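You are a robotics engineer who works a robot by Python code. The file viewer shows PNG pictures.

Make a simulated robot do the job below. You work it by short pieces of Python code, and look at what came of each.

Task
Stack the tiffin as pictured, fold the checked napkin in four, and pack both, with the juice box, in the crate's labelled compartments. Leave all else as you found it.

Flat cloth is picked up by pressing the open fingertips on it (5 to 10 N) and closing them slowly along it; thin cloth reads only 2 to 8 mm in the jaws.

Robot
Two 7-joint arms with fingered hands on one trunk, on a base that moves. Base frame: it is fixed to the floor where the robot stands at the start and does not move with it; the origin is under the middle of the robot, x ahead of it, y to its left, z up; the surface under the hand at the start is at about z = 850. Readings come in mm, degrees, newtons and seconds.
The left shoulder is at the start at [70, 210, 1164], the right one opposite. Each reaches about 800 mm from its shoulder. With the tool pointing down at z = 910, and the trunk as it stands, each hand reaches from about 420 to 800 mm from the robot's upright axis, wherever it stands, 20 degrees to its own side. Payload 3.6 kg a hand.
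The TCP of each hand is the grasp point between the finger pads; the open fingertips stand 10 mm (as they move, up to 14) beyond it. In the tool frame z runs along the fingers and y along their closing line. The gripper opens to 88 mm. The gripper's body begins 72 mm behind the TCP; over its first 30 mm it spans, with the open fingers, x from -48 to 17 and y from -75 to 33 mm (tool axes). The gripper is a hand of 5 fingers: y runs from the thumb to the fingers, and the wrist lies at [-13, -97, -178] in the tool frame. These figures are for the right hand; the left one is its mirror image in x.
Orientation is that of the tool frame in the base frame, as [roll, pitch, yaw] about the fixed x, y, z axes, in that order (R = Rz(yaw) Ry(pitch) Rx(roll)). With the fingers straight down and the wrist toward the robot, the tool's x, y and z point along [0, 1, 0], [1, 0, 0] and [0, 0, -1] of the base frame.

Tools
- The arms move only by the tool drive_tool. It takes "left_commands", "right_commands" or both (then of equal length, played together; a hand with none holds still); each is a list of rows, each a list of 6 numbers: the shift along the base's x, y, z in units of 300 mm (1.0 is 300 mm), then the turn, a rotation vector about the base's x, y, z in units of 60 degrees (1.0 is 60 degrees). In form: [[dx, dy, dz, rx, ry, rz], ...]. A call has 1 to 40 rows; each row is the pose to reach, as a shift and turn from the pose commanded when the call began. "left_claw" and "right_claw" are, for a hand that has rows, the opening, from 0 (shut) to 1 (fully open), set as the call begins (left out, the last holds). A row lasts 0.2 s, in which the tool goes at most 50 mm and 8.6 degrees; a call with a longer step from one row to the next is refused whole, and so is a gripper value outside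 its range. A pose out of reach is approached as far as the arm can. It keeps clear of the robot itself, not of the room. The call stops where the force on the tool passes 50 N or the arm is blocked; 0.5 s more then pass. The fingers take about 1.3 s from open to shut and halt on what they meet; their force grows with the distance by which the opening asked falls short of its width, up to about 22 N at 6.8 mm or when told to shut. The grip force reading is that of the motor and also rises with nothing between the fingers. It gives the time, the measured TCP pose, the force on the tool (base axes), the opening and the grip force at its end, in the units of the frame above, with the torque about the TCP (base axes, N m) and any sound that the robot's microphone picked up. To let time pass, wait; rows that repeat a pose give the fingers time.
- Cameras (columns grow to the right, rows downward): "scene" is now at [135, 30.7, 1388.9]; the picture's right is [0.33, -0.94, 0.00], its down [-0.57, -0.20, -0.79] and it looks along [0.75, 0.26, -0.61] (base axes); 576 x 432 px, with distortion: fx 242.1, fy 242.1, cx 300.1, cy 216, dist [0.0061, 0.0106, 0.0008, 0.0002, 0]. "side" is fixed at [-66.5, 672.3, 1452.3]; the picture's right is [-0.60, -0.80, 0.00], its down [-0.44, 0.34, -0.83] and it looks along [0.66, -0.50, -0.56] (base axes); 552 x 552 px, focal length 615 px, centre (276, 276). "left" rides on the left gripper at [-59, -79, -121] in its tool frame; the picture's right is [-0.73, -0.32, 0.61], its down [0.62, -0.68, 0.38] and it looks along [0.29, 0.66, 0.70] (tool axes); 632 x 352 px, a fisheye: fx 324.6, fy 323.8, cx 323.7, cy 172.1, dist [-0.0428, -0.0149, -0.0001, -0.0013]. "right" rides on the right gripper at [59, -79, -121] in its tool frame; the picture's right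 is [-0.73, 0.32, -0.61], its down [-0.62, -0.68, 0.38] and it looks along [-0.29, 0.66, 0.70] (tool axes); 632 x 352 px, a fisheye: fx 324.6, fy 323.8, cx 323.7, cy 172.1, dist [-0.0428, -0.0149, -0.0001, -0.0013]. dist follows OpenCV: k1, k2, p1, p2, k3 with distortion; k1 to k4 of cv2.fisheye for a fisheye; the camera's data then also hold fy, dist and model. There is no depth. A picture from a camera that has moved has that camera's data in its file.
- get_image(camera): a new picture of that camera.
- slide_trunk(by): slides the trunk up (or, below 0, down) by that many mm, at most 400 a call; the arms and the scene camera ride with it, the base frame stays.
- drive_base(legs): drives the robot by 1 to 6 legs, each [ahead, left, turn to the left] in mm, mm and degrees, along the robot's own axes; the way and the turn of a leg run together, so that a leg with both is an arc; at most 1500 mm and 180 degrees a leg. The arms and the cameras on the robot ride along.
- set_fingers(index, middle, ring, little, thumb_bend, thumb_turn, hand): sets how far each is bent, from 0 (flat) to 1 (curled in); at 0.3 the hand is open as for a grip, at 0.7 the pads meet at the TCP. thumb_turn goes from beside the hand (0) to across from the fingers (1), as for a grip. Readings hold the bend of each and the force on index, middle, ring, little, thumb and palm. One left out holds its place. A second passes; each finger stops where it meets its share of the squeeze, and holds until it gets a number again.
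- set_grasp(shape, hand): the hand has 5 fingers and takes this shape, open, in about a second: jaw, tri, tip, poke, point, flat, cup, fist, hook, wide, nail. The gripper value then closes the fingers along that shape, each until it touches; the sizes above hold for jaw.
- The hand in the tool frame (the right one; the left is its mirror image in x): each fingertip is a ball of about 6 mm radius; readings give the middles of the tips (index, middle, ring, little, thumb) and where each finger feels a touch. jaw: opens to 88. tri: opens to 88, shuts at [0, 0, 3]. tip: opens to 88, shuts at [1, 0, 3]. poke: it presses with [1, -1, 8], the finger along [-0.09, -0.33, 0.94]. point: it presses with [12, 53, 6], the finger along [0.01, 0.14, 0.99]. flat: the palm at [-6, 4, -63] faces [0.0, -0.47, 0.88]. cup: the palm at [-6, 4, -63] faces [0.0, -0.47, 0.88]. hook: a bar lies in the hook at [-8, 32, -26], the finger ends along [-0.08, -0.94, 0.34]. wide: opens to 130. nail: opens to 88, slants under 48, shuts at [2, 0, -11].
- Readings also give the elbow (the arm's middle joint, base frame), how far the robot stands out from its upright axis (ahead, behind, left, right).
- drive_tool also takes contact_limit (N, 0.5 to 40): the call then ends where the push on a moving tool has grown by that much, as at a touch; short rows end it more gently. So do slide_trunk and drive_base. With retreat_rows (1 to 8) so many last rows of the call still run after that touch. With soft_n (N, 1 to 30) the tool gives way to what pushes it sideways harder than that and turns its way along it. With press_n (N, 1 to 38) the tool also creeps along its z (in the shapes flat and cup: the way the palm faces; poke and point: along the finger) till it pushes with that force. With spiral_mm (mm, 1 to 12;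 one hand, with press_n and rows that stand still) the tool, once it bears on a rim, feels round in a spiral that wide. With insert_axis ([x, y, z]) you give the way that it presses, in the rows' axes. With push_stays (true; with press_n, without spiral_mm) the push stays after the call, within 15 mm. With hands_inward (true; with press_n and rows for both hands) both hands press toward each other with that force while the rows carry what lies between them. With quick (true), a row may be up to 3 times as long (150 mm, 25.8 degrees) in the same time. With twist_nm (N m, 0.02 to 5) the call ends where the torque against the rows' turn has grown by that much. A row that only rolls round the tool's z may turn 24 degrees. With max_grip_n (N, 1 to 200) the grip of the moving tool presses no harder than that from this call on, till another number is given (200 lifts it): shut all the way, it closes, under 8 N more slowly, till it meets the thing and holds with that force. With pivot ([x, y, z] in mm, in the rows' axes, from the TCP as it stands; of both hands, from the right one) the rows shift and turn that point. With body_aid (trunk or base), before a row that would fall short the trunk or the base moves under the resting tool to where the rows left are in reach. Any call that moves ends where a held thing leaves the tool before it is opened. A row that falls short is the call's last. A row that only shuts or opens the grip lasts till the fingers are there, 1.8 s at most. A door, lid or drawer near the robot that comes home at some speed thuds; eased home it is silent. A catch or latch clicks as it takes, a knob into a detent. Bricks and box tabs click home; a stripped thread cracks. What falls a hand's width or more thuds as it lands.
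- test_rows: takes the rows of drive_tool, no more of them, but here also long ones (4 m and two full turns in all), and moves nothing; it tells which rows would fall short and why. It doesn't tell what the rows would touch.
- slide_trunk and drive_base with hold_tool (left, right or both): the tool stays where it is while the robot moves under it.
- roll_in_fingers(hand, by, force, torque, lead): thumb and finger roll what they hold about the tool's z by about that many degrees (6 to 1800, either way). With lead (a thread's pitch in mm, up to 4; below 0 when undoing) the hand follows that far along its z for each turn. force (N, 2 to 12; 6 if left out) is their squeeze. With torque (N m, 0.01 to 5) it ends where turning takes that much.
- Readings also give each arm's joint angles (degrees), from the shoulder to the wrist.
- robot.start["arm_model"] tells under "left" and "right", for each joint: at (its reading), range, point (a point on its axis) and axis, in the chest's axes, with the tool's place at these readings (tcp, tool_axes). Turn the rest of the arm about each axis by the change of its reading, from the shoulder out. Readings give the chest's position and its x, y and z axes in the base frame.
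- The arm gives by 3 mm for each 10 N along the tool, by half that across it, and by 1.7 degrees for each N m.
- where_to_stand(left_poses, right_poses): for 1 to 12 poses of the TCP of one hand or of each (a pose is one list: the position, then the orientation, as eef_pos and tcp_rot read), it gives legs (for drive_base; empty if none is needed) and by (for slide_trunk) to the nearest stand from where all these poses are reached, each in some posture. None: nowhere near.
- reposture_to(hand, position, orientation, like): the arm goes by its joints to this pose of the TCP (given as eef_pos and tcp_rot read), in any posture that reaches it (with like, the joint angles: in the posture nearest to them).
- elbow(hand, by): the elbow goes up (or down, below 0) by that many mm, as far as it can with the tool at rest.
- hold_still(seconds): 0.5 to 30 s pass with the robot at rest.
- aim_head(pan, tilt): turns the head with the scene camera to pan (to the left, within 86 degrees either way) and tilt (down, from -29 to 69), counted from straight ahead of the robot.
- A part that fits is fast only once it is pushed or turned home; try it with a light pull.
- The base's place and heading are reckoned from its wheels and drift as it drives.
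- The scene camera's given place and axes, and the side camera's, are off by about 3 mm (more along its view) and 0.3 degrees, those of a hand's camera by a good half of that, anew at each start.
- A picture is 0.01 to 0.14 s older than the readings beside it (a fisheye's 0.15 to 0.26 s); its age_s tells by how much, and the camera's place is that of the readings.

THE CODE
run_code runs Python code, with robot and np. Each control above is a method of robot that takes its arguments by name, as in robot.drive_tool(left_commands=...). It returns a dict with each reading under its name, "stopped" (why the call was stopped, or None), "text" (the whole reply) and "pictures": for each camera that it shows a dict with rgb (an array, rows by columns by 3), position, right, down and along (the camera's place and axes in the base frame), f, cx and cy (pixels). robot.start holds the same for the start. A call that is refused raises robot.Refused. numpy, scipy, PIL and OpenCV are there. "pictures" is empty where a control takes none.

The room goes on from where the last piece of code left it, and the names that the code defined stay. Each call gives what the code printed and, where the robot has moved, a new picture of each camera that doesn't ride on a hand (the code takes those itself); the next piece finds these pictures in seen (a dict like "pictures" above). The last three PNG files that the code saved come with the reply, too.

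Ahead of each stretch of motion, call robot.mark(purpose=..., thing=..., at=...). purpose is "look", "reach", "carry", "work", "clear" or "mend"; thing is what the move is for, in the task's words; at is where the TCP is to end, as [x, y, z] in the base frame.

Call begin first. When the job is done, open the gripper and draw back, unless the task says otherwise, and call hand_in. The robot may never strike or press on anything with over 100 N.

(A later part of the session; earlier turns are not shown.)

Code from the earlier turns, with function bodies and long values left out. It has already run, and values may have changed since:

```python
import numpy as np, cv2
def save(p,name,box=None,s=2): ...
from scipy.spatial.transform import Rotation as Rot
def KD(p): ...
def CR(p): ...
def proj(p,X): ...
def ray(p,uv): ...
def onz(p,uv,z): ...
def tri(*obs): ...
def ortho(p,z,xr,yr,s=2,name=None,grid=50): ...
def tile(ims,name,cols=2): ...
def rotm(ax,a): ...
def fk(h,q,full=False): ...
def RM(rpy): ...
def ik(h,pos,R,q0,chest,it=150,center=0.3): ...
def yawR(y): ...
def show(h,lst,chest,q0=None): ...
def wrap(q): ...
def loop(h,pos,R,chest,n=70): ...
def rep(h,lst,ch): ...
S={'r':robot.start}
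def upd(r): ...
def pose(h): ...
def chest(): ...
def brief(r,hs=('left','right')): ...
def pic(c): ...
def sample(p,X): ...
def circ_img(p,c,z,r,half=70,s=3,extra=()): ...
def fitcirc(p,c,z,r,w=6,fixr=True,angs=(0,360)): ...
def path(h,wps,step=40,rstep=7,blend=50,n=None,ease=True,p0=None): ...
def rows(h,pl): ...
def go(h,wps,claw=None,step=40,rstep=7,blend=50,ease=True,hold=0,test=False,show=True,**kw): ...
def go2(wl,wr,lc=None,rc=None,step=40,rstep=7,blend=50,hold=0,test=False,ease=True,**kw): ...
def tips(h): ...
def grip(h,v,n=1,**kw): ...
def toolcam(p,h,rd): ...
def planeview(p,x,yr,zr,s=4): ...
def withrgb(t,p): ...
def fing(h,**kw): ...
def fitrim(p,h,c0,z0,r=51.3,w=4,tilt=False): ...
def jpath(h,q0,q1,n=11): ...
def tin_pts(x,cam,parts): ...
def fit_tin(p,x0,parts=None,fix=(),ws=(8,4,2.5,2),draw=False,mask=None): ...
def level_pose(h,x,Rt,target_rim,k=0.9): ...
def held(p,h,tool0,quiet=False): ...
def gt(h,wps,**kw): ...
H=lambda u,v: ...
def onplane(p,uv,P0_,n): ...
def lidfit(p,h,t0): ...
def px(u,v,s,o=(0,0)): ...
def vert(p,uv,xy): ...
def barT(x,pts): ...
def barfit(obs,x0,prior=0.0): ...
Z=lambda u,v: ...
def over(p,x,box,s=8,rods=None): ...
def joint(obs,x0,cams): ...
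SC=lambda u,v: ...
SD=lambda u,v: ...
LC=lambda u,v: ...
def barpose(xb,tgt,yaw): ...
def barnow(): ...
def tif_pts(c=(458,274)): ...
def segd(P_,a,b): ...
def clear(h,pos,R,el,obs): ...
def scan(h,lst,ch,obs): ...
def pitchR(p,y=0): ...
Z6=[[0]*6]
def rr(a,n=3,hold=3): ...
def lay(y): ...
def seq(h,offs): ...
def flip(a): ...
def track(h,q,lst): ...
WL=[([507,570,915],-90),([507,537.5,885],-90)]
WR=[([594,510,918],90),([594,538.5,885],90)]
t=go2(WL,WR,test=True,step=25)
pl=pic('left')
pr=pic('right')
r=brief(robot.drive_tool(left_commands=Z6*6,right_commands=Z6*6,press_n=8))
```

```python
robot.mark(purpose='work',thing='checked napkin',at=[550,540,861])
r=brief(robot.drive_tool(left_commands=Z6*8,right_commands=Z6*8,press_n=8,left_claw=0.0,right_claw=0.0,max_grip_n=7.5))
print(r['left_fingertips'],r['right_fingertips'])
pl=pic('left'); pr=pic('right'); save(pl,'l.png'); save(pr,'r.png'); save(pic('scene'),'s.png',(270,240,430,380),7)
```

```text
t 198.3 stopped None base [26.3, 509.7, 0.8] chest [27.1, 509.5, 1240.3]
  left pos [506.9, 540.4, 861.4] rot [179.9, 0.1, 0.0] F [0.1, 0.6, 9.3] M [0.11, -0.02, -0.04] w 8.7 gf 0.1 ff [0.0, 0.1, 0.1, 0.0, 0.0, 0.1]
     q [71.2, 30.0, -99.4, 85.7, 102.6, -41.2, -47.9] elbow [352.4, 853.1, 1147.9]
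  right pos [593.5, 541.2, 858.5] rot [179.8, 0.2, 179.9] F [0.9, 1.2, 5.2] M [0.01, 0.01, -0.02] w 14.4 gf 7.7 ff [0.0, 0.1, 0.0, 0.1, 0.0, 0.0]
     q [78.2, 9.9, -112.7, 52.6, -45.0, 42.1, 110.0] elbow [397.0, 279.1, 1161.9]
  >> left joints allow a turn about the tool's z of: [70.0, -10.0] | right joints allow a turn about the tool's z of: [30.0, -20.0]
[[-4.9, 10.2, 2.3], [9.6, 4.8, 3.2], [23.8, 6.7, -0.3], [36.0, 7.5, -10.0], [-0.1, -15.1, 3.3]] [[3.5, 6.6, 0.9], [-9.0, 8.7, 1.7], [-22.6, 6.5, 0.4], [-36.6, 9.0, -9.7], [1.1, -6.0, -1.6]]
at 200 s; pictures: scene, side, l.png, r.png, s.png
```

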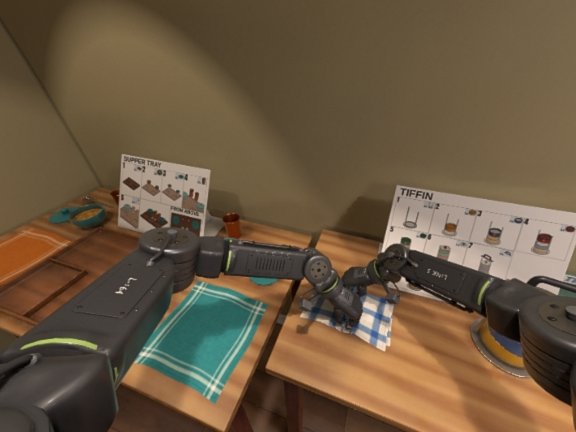

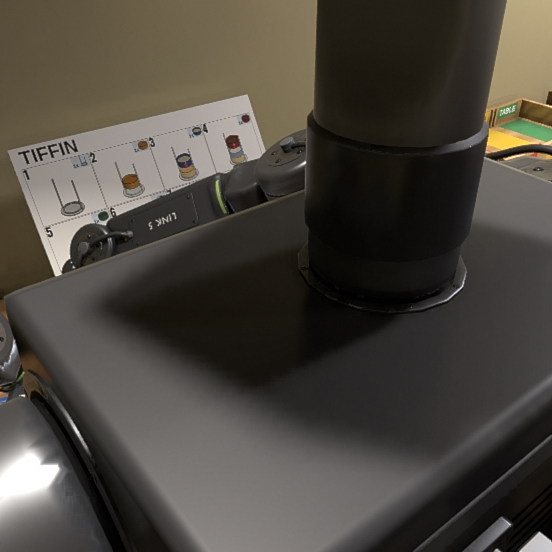

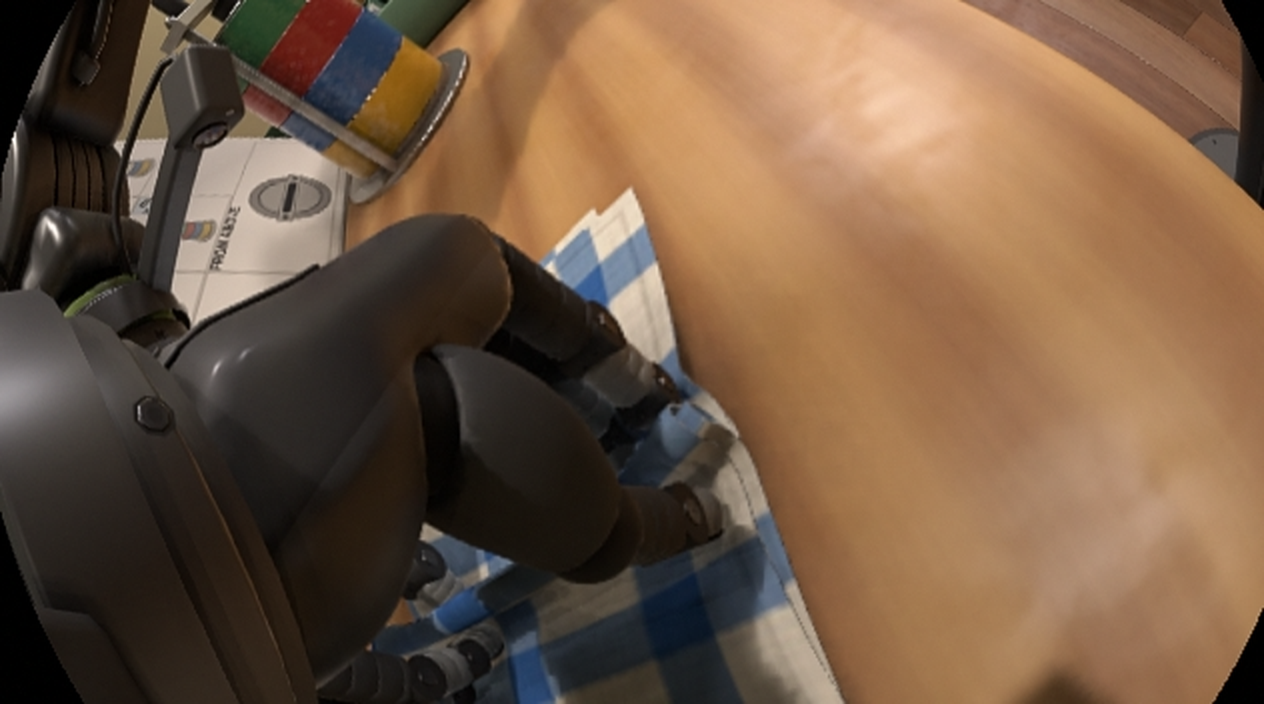

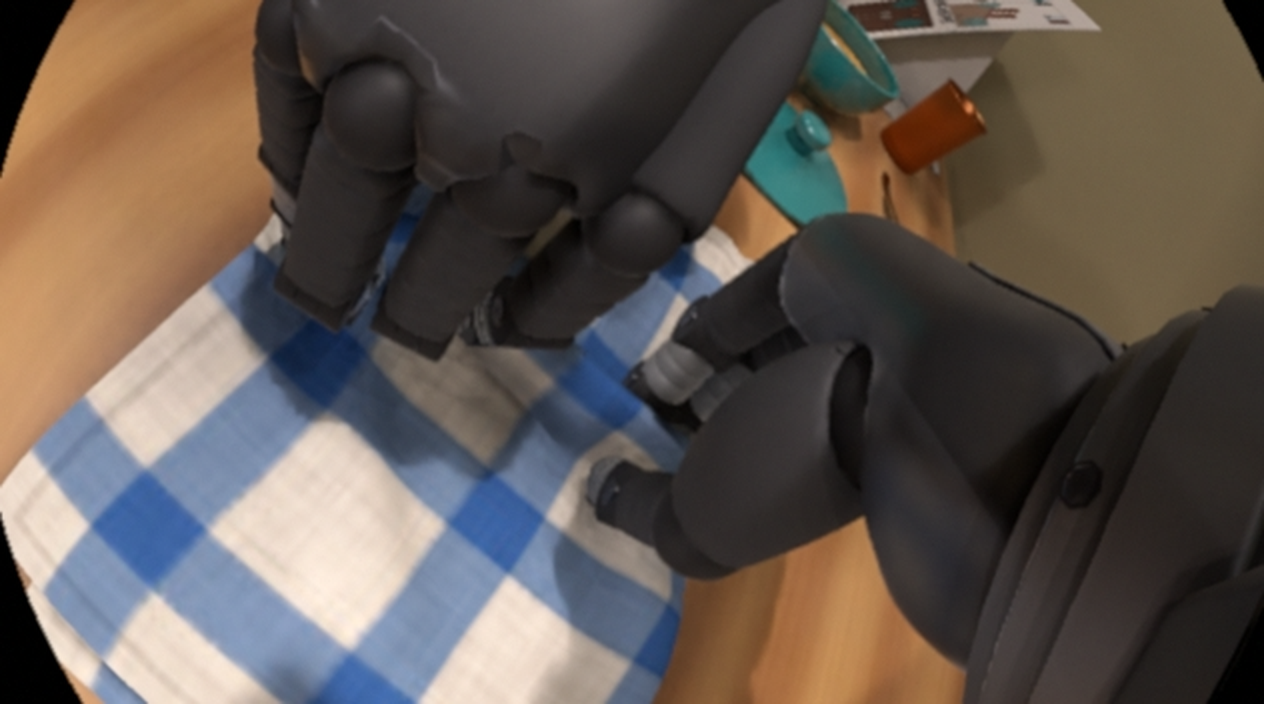

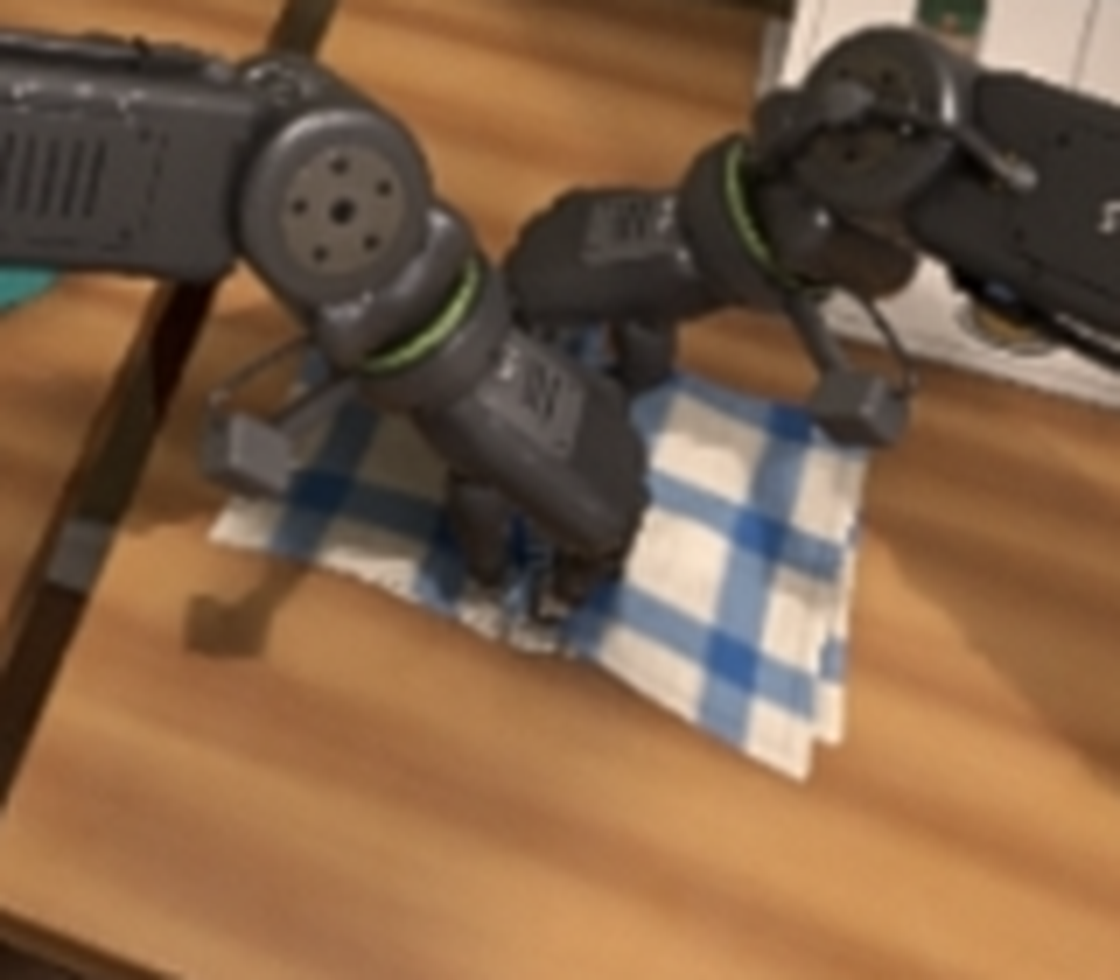

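```python
r=S['r']
print(pose('left'),pose('right'),chest())
import inspect
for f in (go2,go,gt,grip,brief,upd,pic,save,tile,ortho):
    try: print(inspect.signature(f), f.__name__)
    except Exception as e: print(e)
ps=pic('side'); pl=pic('left'); pr=pic('right'); pc=pic('scene')
from PIL import Image
Image.fromarray(ps['rgb']).resize((1104,1104),Image.LANCZOS).save('a_side.png')
Image.fromarray(np.vstack([pl['rgb'],pr['rgb']])).resize((1264,1408),Image.LANCZOS).save('a_hands.png')
Image.fromarray(pc['rgb']).resize((1152,864),Image.LANCZOS).save('a_scene.png')
```

```text
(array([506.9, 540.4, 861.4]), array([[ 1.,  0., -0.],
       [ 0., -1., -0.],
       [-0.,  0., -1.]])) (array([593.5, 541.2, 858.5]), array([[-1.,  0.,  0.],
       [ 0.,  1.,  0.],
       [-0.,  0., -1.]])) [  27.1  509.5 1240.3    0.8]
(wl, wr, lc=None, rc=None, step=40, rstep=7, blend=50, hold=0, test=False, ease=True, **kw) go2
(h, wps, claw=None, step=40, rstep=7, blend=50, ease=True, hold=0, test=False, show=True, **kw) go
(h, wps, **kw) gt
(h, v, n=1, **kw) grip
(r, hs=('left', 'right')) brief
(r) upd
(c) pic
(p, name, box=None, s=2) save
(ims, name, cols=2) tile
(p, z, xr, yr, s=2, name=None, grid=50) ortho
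at 200 s; pictures: a_side.png, a_hands.png, a_scene.png
```

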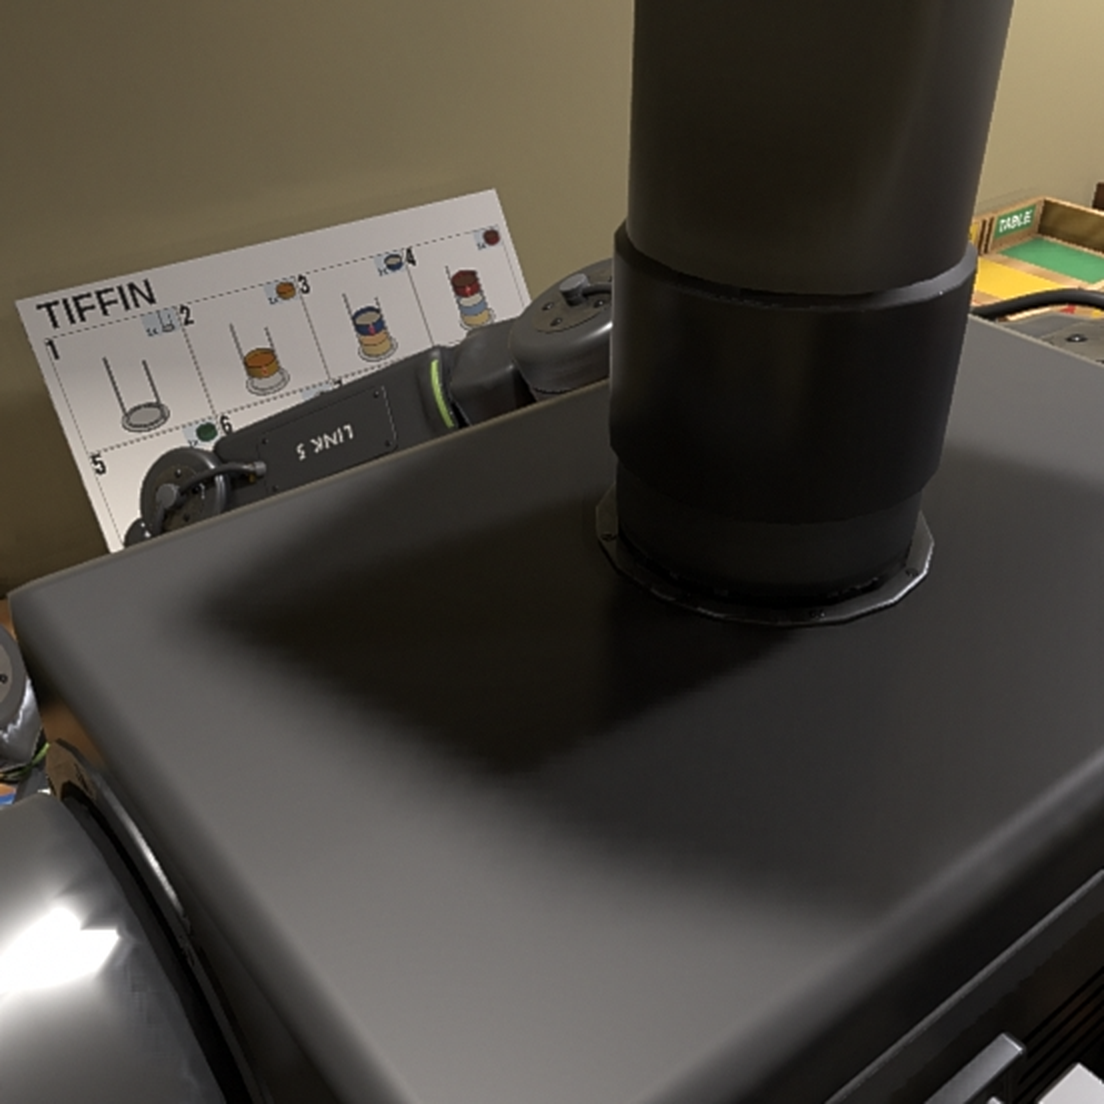

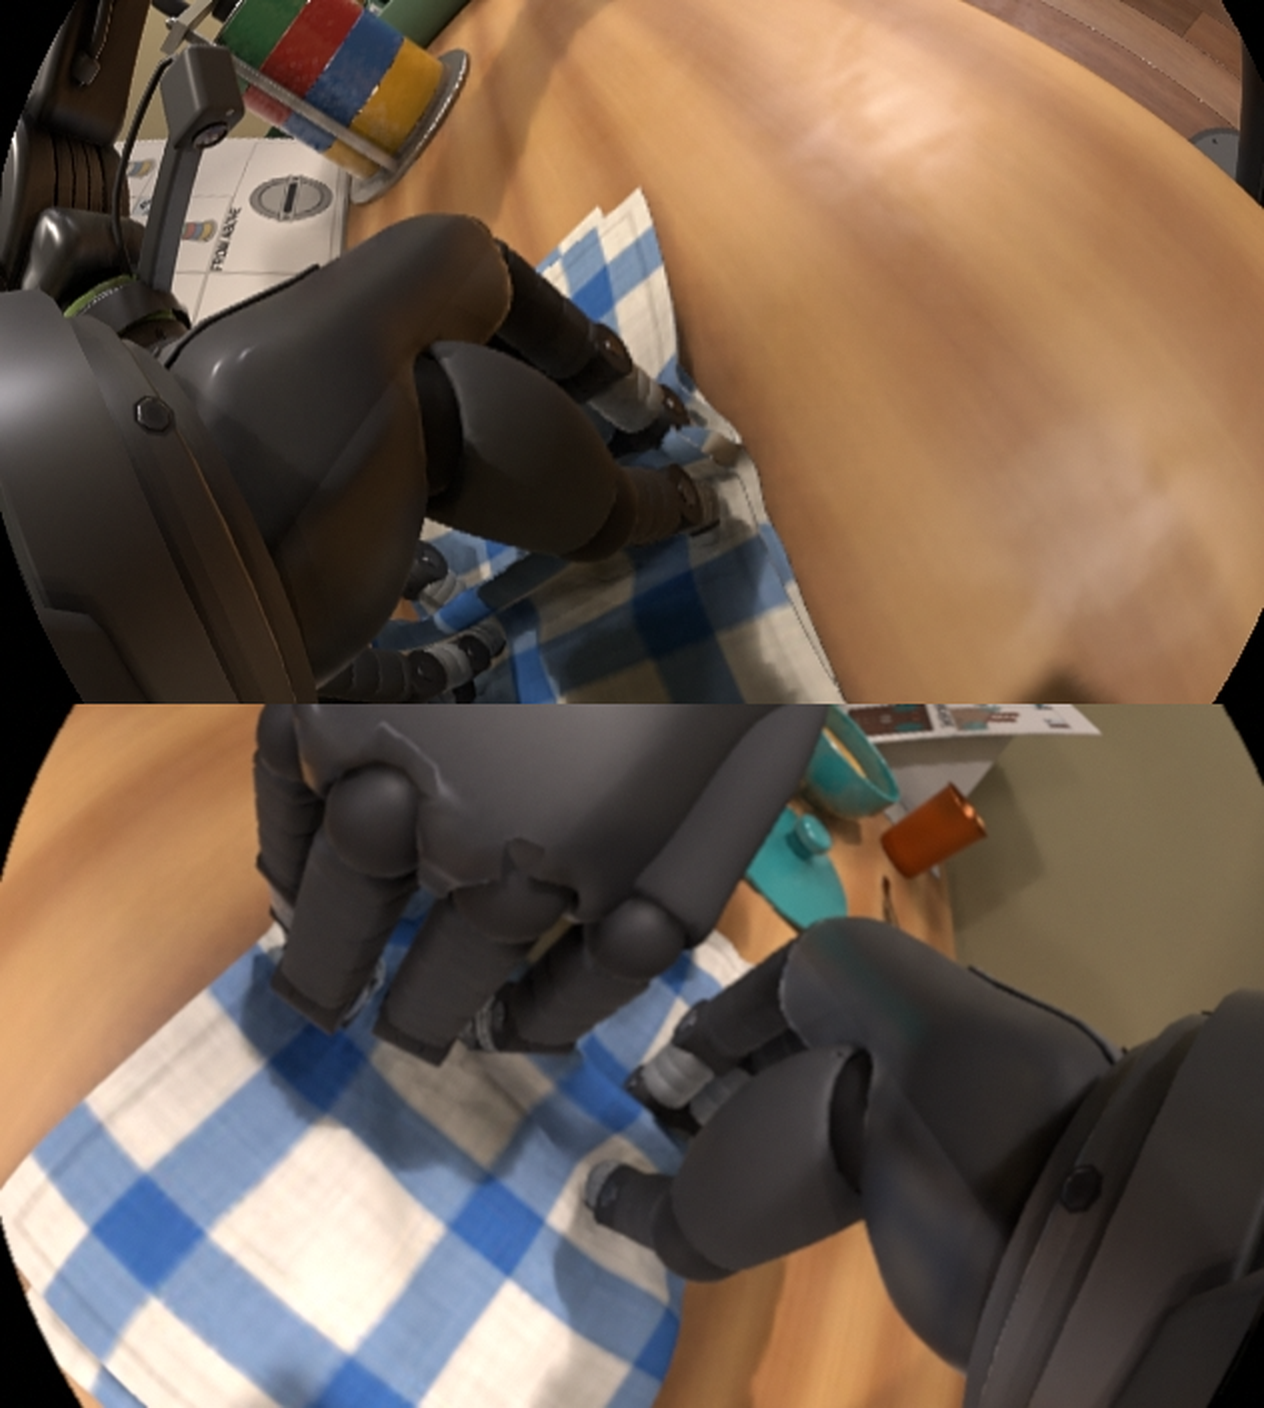

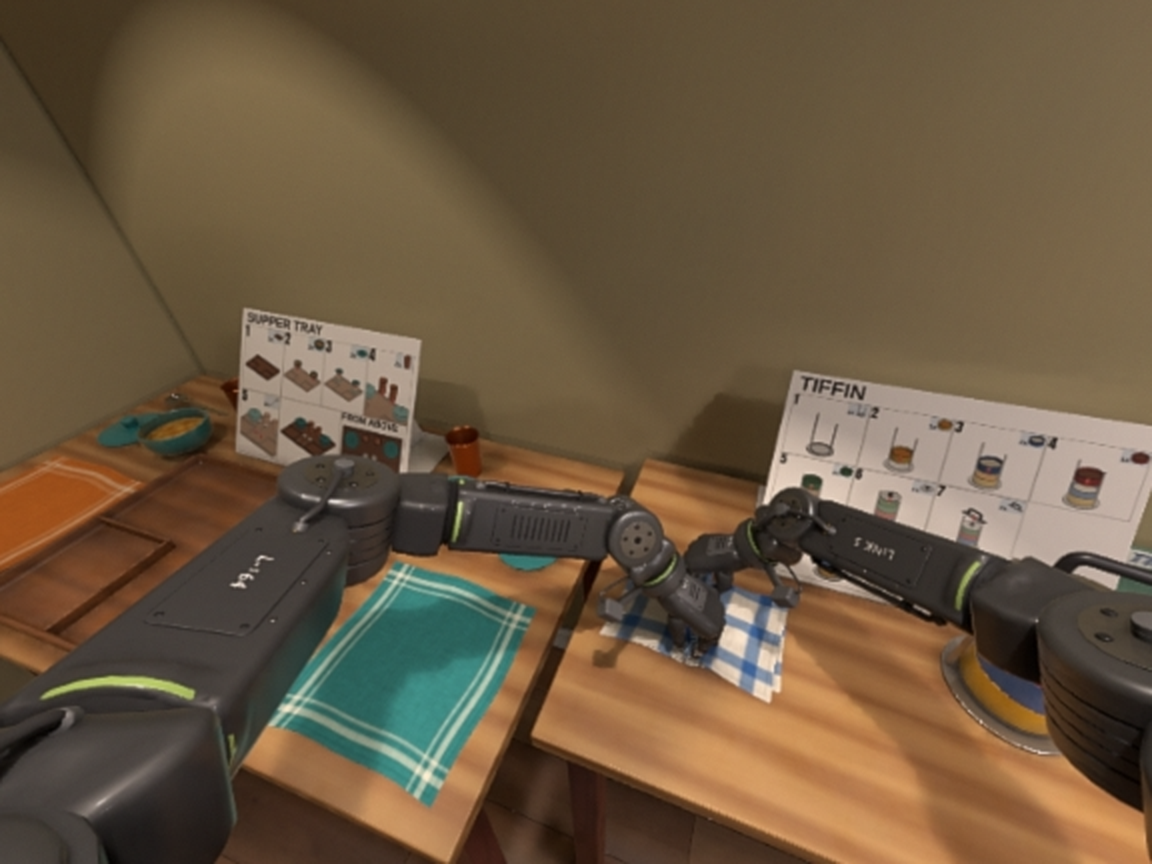

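```python
robot.mark(purpose='work',thing='checked napkin',at=[507,540,900])
r=robot.drive_tool(left_commands=Z6,right_commands=Z6,left_claw=0,right_claw=0,max_grip_n=200)
upd(r); brief(r)
rows=[[0,0,z/300,0,0,0] for z in (5,12,22,33,42)]
r=robot.drive_tool(left_commands=rows,right_commands=rows)
upd(r); brief(r)
pl=pic('left'); pr=pic('right'); pc=pic('scene')
Image.fromarray(np.vstack([pl['rgb'],pr['rgb']])).resize((1264,1408),Image.LANCZOS).save('a_hands.png')
save(pc,'a_scene.png',(270,240,430,380),7)
```

```text
t 200.3 stopped None base [26.3, 509.7, 0.7] chest [26.6, 509.1, 1240.4]
  left pos [507.1, 540.6, 861.4] rot [179.9, -0.1, 0.1] F [4.8, 0.5, 8.3] M [0.04, -0.1, -0.05] w 0.1 gf 22.0 ff [0.1, 0.0, 0.0, 0.1, 0.0, 0.0]
     q [71.2, 30.0, -99.4, 85.6, 102.6, -41.1, -48.1] elbow [352.4, 853.1, 1147.9]
  right pos [593.1, 540.9, 859.3] rot [179.7, 0.1, -180.0] F [-6.5, 0.2, 10.5] M [0.04, 0.07, 0.01] w 4.9 gf 22.5 ff [0.0, 0.0, 0.1, 0.1, 0.1, 0.0]
     q [78.3, 9.9, -112.7, 52.8, -45.0, 42.3, 110.2] elbow [398.8, 282.5, 1166.4]
  >> left joints allow a turn about the tool's z of: [70.0, -10.0] | right joints allow a turn about the tool's z of: [30.0, -20.0]
t 202.2 stopped None base [26.2, 509.7, 0.8] chest [29.8, 509.3, 1238.4]
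  left pos [508.0, 542.5, 898.7] rot [179.9, 0.1, 0.0] F [2.4, -0.6, 0.0] M [-0.01, -0.04, -0.03] w 0.1 gf 22.0 ff [0.0, 0.0, 0.1, 0.0, 0.0, 0.0]
     q [74.8, 32.2, -98.0, 90.5, 102.1, -44.0, -43.8] elbow [354.0, 867.5, 1162.6]
  right pos [594.3, 540.6, 897.3] rot [179.9, 0.1, -180.0] F [-2.7, 0.9, -0.7] M [0.01, 0.0, 0.05] w 0.2 gf 22.1 ff [0.1, 0.0, 0.0, 0.0, 0.0, 0.0]
     q [84.0, 12.7, -113.8, 60.0, -45.6, 42.1, 115.2] elbow [401.7, 265.8, 1194.0]
  >> left joints allow a turn about the tool's z of: [70.0, -20.0] | right joints allow a turn about the tool's z of: [30.0, -30.0]
at 202 s; pictures: scene, side, a_hands.png, a_scene.png
```

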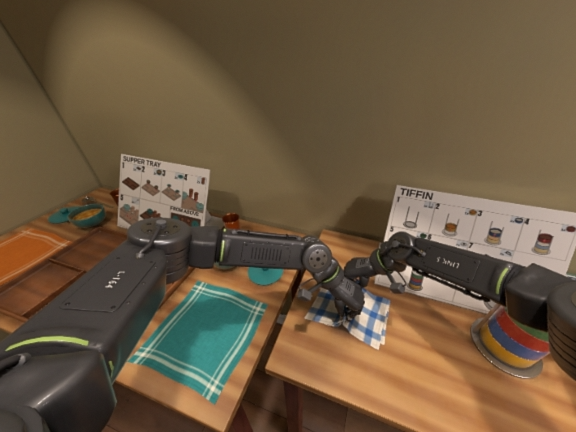

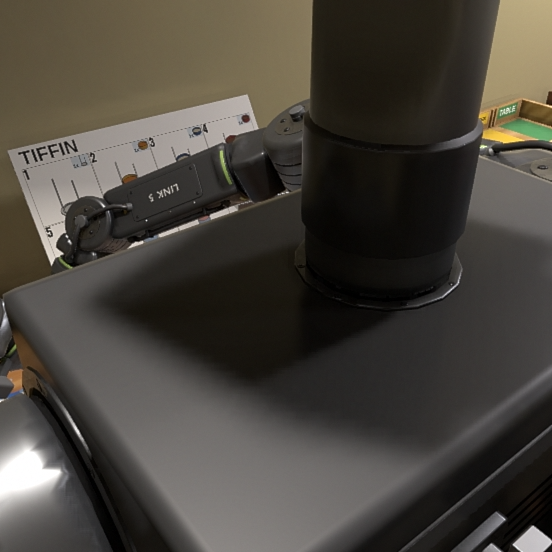

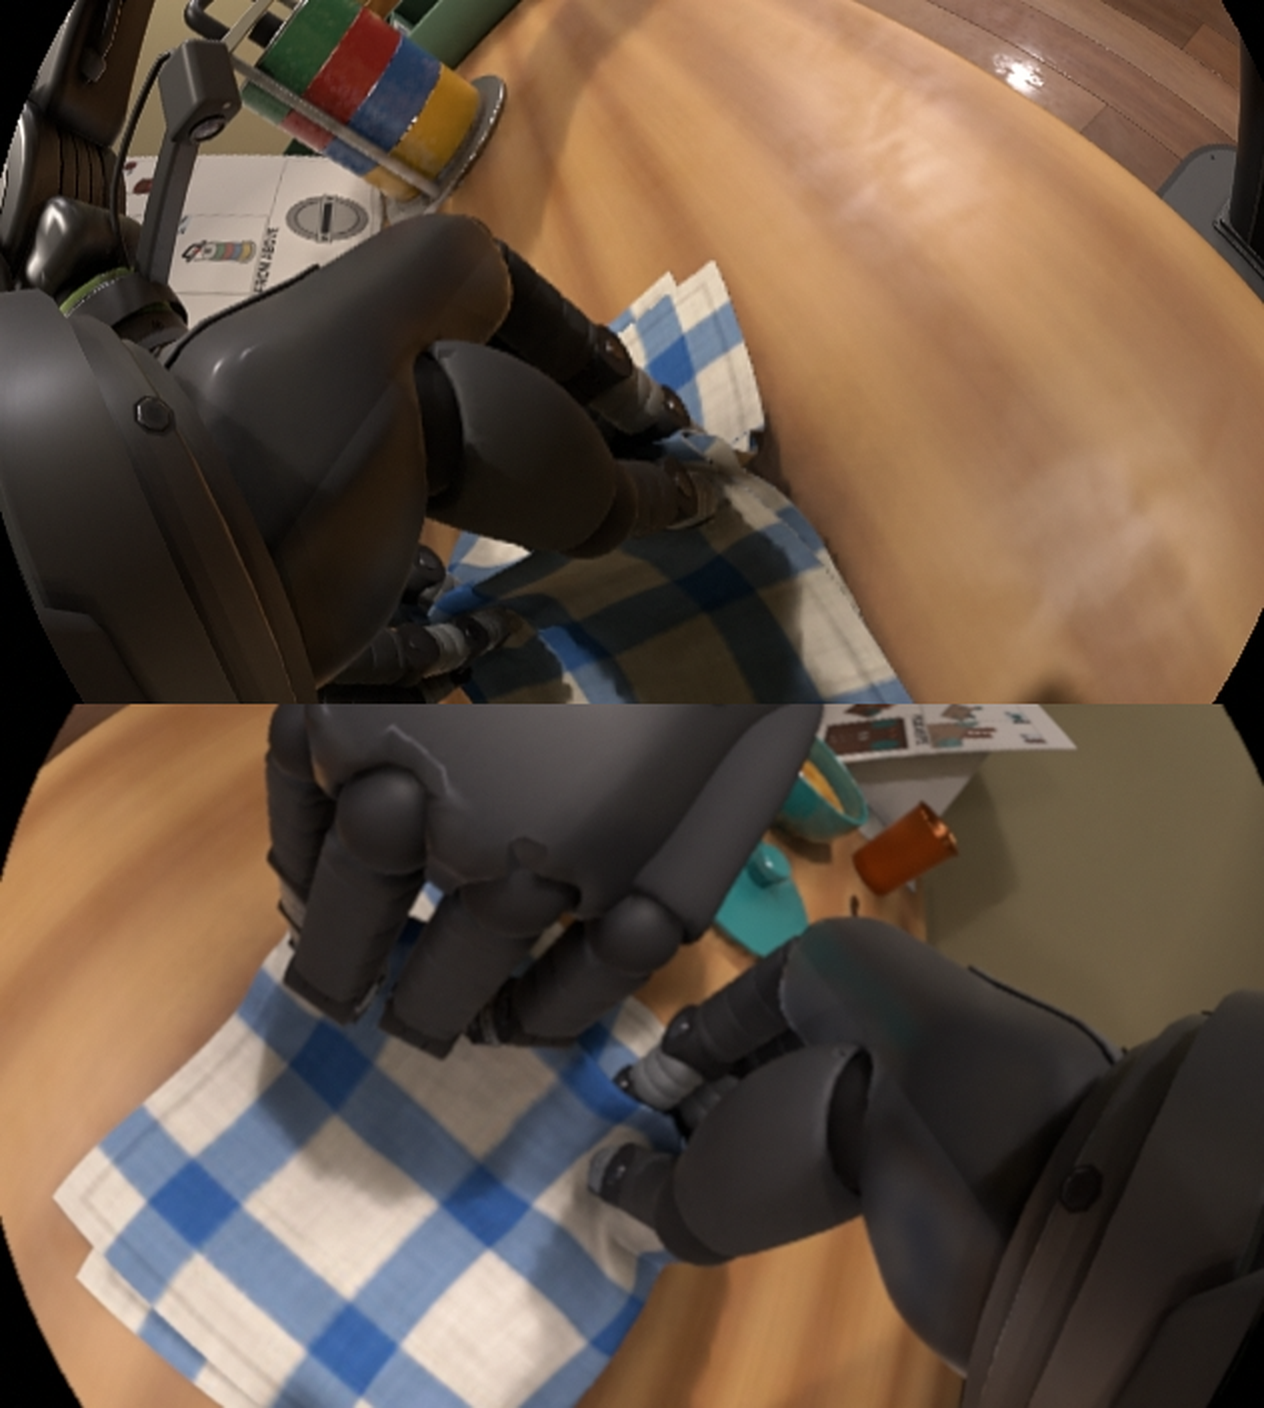

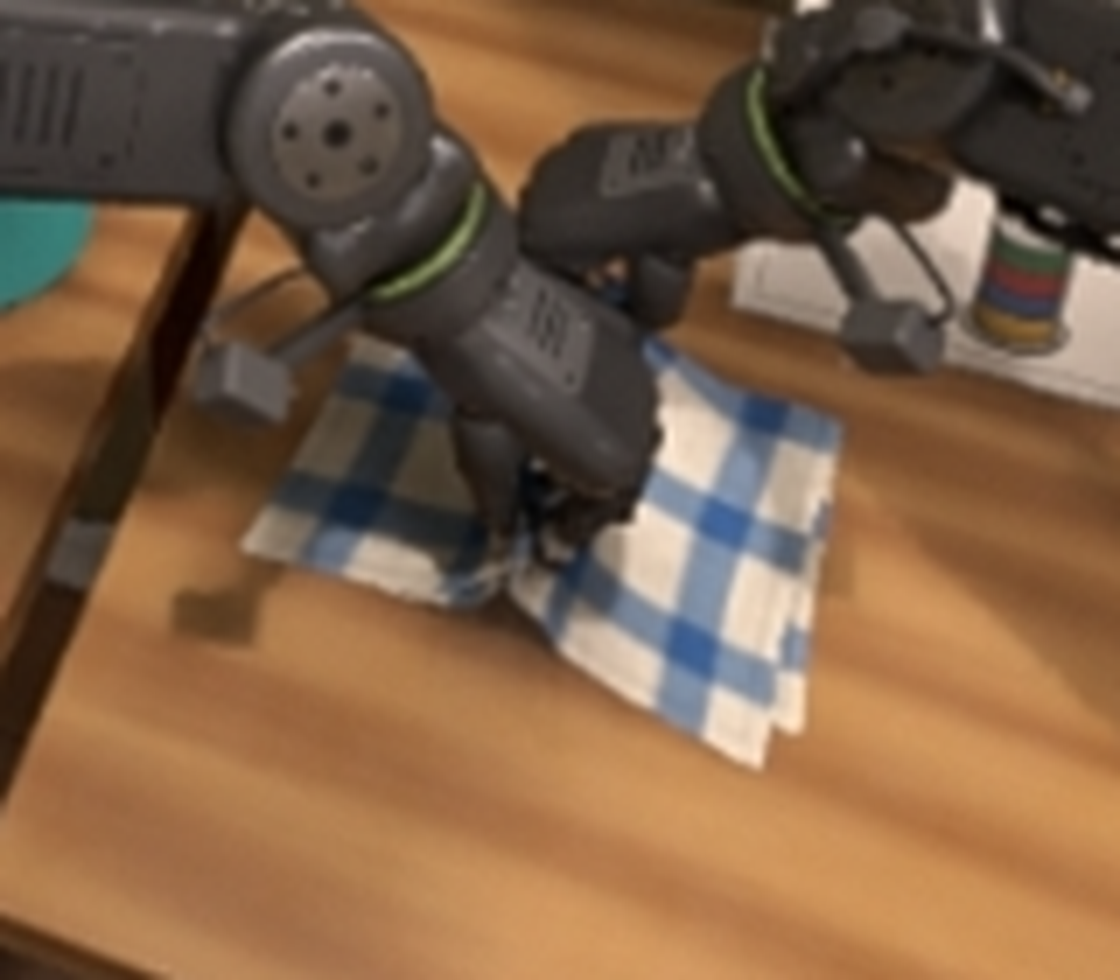

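```python
pl=pic('left'); pr=pic('right')
save(pl,'a_l.png',(290,110,480,352),5)
save(pr,'a_r.png',(230,130,400,320),6)
```

```text
at 202 s; pictures: a_l.png, a_r.png
```

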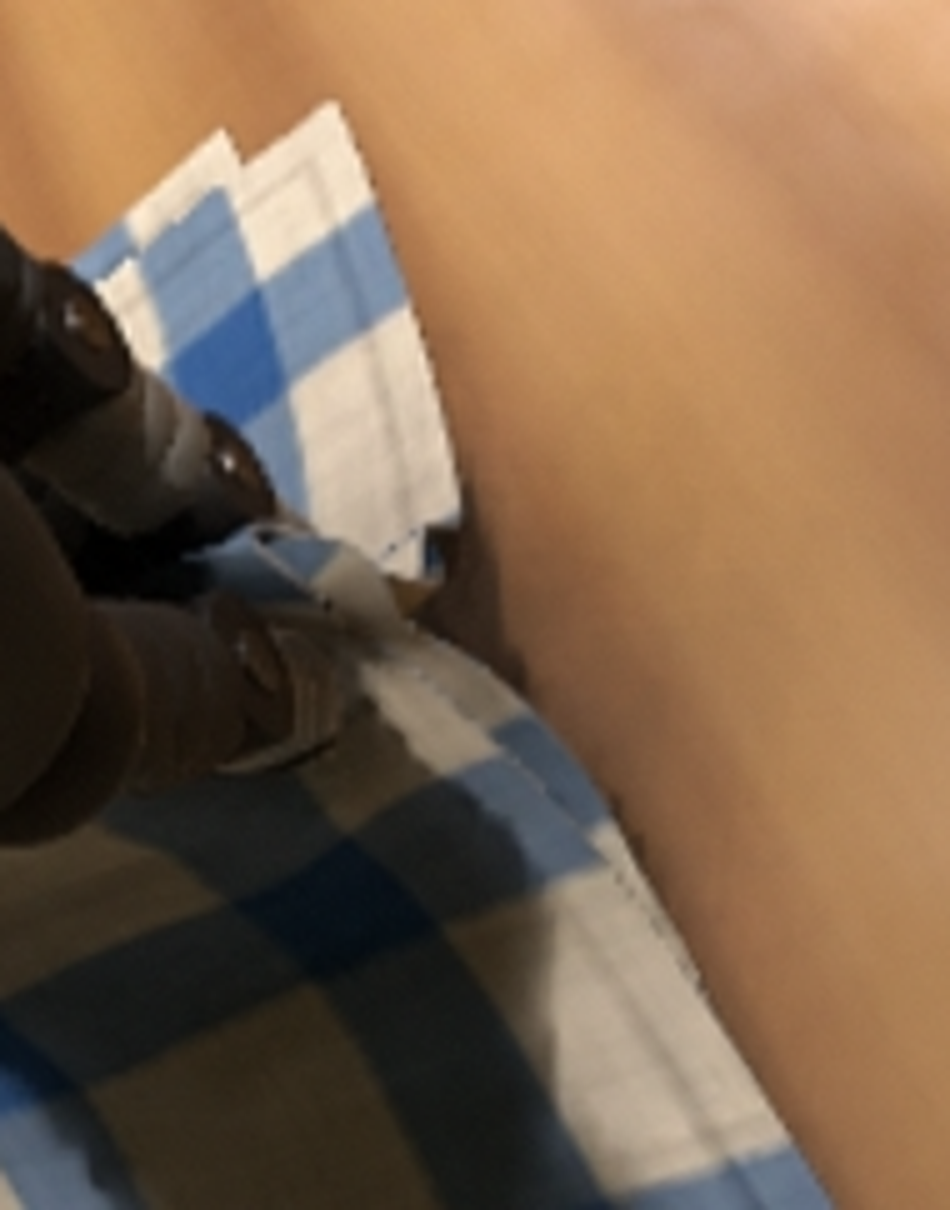

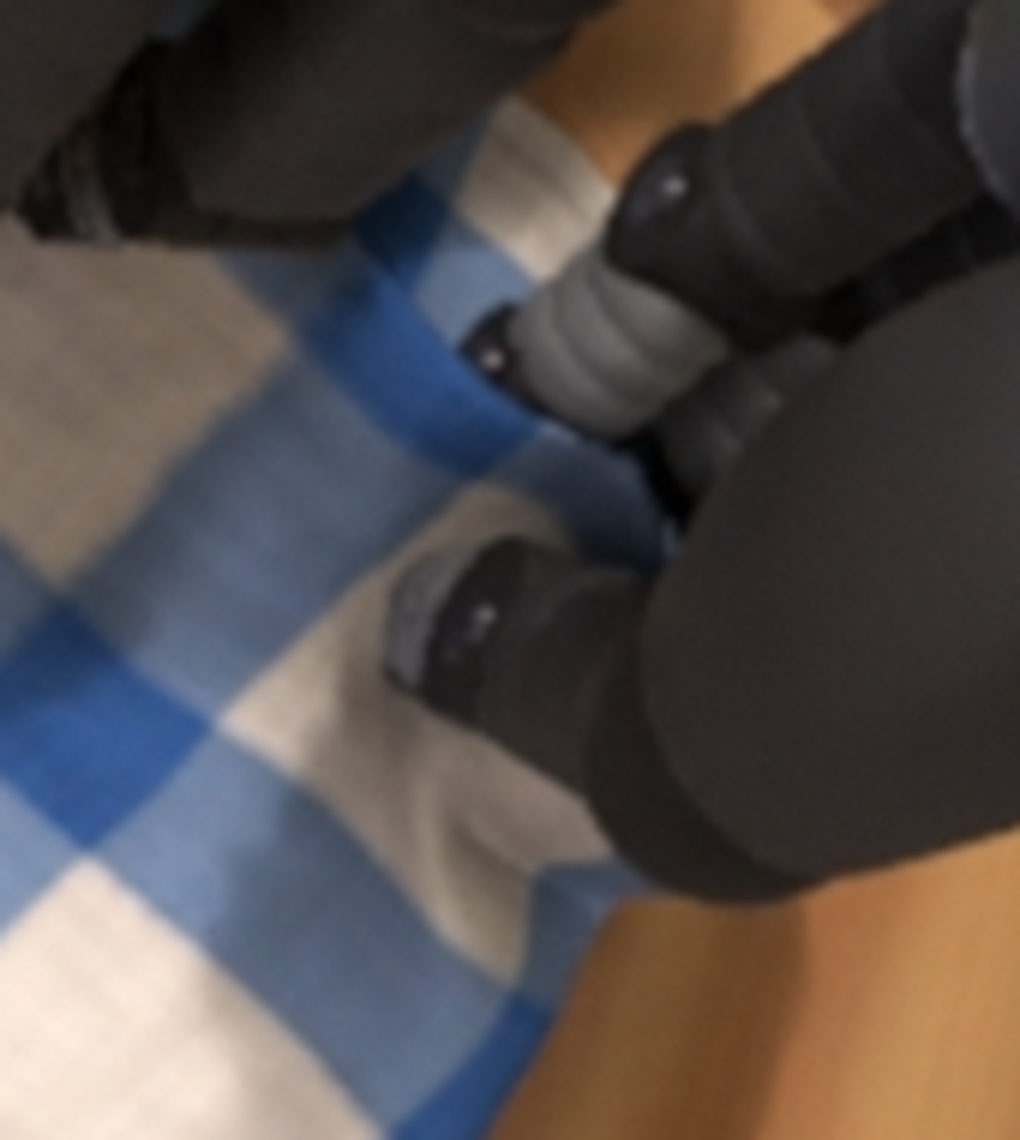

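```python
pl0,_=pose('left'); pr0,_=pose('right')
print(pl0,pr0)
wl=[(np.array([507.5,541.5,985]),None),(np.array([475,540,1030]),None)]
wr=[(np.array([594,540.5,983.5]),None),(np.array([561.3,539,1028.5]),None)]
t=go2(wl,wr,step=22,test=True); print(t)
```

```text
[508.  542.5 898.7] [594.3 540.6 897.3]
Traceback (most recent call last):
  File "code87", line 5, in <module>
    t=go2(wl,wr,step=22,test=True); print(t)
  File "code11", line 38, in go2
    pl=path(h,w,step,rstep,blend,n=n,ease=ease); a[h+'_commands']=rows(h,pl+[pl[-1]]*hold)
                                                                  ~~~~^^^^^^^^^^^^^^^^^^^^
TypeError: 'list' object is not callable
at 202 s; pictures: none, as the robot has not moved
```

```python
import dis
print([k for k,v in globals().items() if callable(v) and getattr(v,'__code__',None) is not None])
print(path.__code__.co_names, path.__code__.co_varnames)
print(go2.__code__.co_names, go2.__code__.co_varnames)
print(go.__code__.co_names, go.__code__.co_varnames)
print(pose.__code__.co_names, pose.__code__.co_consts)
pp=path('left',wl,22,7,50,n=None,ease=True)
print(len(pp),pp[0],pp[-1])
print(S.keys())
```

```text
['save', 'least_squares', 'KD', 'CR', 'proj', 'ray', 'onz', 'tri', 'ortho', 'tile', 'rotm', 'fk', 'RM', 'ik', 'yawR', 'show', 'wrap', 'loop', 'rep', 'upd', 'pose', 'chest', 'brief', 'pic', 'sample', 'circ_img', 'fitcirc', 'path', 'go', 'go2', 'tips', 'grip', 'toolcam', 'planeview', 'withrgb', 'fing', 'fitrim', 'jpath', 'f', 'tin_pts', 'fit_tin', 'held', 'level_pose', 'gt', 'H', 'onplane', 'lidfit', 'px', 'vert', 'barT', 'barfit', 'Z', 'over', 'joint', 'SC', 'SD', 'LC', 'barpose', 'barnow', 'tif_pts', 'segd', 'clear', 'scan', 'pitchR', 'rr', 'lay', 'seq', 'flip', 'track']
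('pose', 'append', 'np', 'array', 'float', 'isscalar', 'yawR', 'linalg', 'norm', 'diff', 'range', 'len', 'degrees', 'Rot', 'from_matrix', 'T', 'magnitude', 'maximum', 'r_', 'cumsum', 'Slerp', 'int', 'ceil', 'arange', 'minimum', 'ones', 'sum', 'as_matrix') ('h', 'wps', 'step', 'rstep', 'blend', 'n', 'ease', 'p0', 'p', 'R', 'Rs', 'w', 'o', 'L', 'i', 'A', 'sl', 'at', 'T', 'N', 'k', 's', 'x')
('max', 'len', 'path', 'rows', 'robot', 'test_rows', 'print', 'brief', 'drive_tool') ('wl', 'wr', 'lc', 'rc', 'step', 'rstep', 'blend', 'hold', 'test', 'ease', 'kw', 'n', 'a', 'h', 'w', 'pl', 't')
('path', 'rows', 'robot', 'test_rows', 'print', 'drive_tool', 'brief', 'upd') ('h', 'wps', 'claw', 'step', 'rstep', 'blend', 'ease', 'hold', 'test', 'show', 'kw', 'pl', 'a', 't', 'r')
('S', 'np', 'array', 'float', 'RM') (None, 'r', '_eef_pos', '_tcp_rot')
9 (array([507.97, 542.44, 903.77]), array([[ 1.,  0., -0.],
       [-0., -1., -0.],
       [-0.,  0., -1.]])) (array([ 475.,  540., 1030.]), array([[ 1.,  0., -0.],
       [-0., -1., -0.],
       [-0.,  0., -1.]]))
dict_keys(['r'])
at 202 s; pictures: none, as the robot has not moved
```

```python
def rows(h,pls):
    p0,R0=pose(h)
    return [list(map(float,np.r_[(np.array(p)-p0)/300, Rot.from_matrix(R@R0.T).as_rotvec(degrees=True)/60])) for p,R in pls]
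print(np.round(rows('left',pp),3))
t=go2(wl,wr,step=22,test=True); print(t)
if str(t).startswith('every'):
    robot.mark(purpose='work',thing='checked napkin',at=[475,540,1030])
    r=go2(wl,wr,step=22)
    pl=pic('left'); pr=pic('right'); pc=pic('scene')
    Image.fromarray(np.vstack([pl['rgb'],pr['rgb']])).resize((1264,1408),Image.LANCZOS).save('a_hands.png')
    save(pc,'a_scene.png',(250,200,430,380),6)
```

```text
[[-0.   -0.    0.02 -0.    0.   -0.  ]
 [-0.   -0.    0.07 -0.    0.   -0.  ]
 [-0.   -0.    0.14 -0.    0.   -0.  ]
 [-0.   -0.    0.2  -0.    0.   -0.  ]
 [-0.01 -0.    0.27 -0.    0.   -0.  ]
 [-0.03 -0.01  0.33 -0.    0.   -0.  ]
 [-0.07 -0.01  0.38 -0.    0.   -0.  ]
 [-0.1  -0.01  0.42 -0.    0.   -0.  ]
 [-0.11 -0.01  0.44 -0.    0.   -0.  ]]
every row is in reach
left fingertips at the last pose, as now bent (base frame): [[469.0, 535.0, 1026.0], [483.0, 537.0, 1025.0], [497.0, 539.0, 1030.0], [509.0, 538.0, 1041.0], [475.0, 546.0, 1027.0]]
right fingertips at the last pose, as now bent (base frame): [[554.0, 546.0, 1025.0], [569.0, 543.0, 1026.0], [584.0, 538.0, 1028.0], [597.0, 540.0, 1039.0], [559.0, 537.0, 1029.0]]
every row is in reach
left fingertips at the last pose, as now bent (base frame): [[469.0, 535.0, 1026.0], [483.0, 537.0, 1025.0], [497.0, 539.0, 1030.0], [509.0, 538.0, 1041.0], [475.0, 546.0, 1027.0]]
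right fingertips at the last pose, as now bent (base frame): [[554.0, 546.0, 1025.0], [569.0, 543.0, 1026.0], [584.0, 538.0, 1028.0], [597.0, 540.0, 1039.0], [559.0, 537.0, 1029.0]]
t 204.4 stopped None base [26.2, 509.7, 0.8] chest [29.6, 509.6, 1231.7]
  left pos [473.8, 538.8, 1029.5] rot [179.9, 0.1, 0.0] F [2.8, -0.7, 1.6] M [0.0, 0.01, 0.01] w 0.1 gf 22.3 ff [0.0, 0.0, 0.0, 0.0, 0.0, 0.1]
     q [91.2, 38.4, -95.6, 107.5, 106.2, -51.3, -28.6] elbow [347.2, 894.1, 1235.6]
  right pos [560.1, 539.5, 1029.0] rot [179.9, 0.2, -180.0] F [-1.9, 0.4, -0.7] M [-0.01, 0.0, 0.0] w 0.2 gf 21.9 ff [0.0, 0.0, 0.0, 0.0, 0.0, 0.0]
     q [103.6, 20.6, -115.1, 82.0, -45.8, 43.5, 131.3] elbow [392.2, 223.0, 1287.5]
  >> left joints allow a turn about the tool's z of: [70.0, -170.0] | right joints allow a turn about the tool's z of: [30.0, -40.0]
at 206 s; pictures: scene, side, a_hands.png, a_scene.png
```

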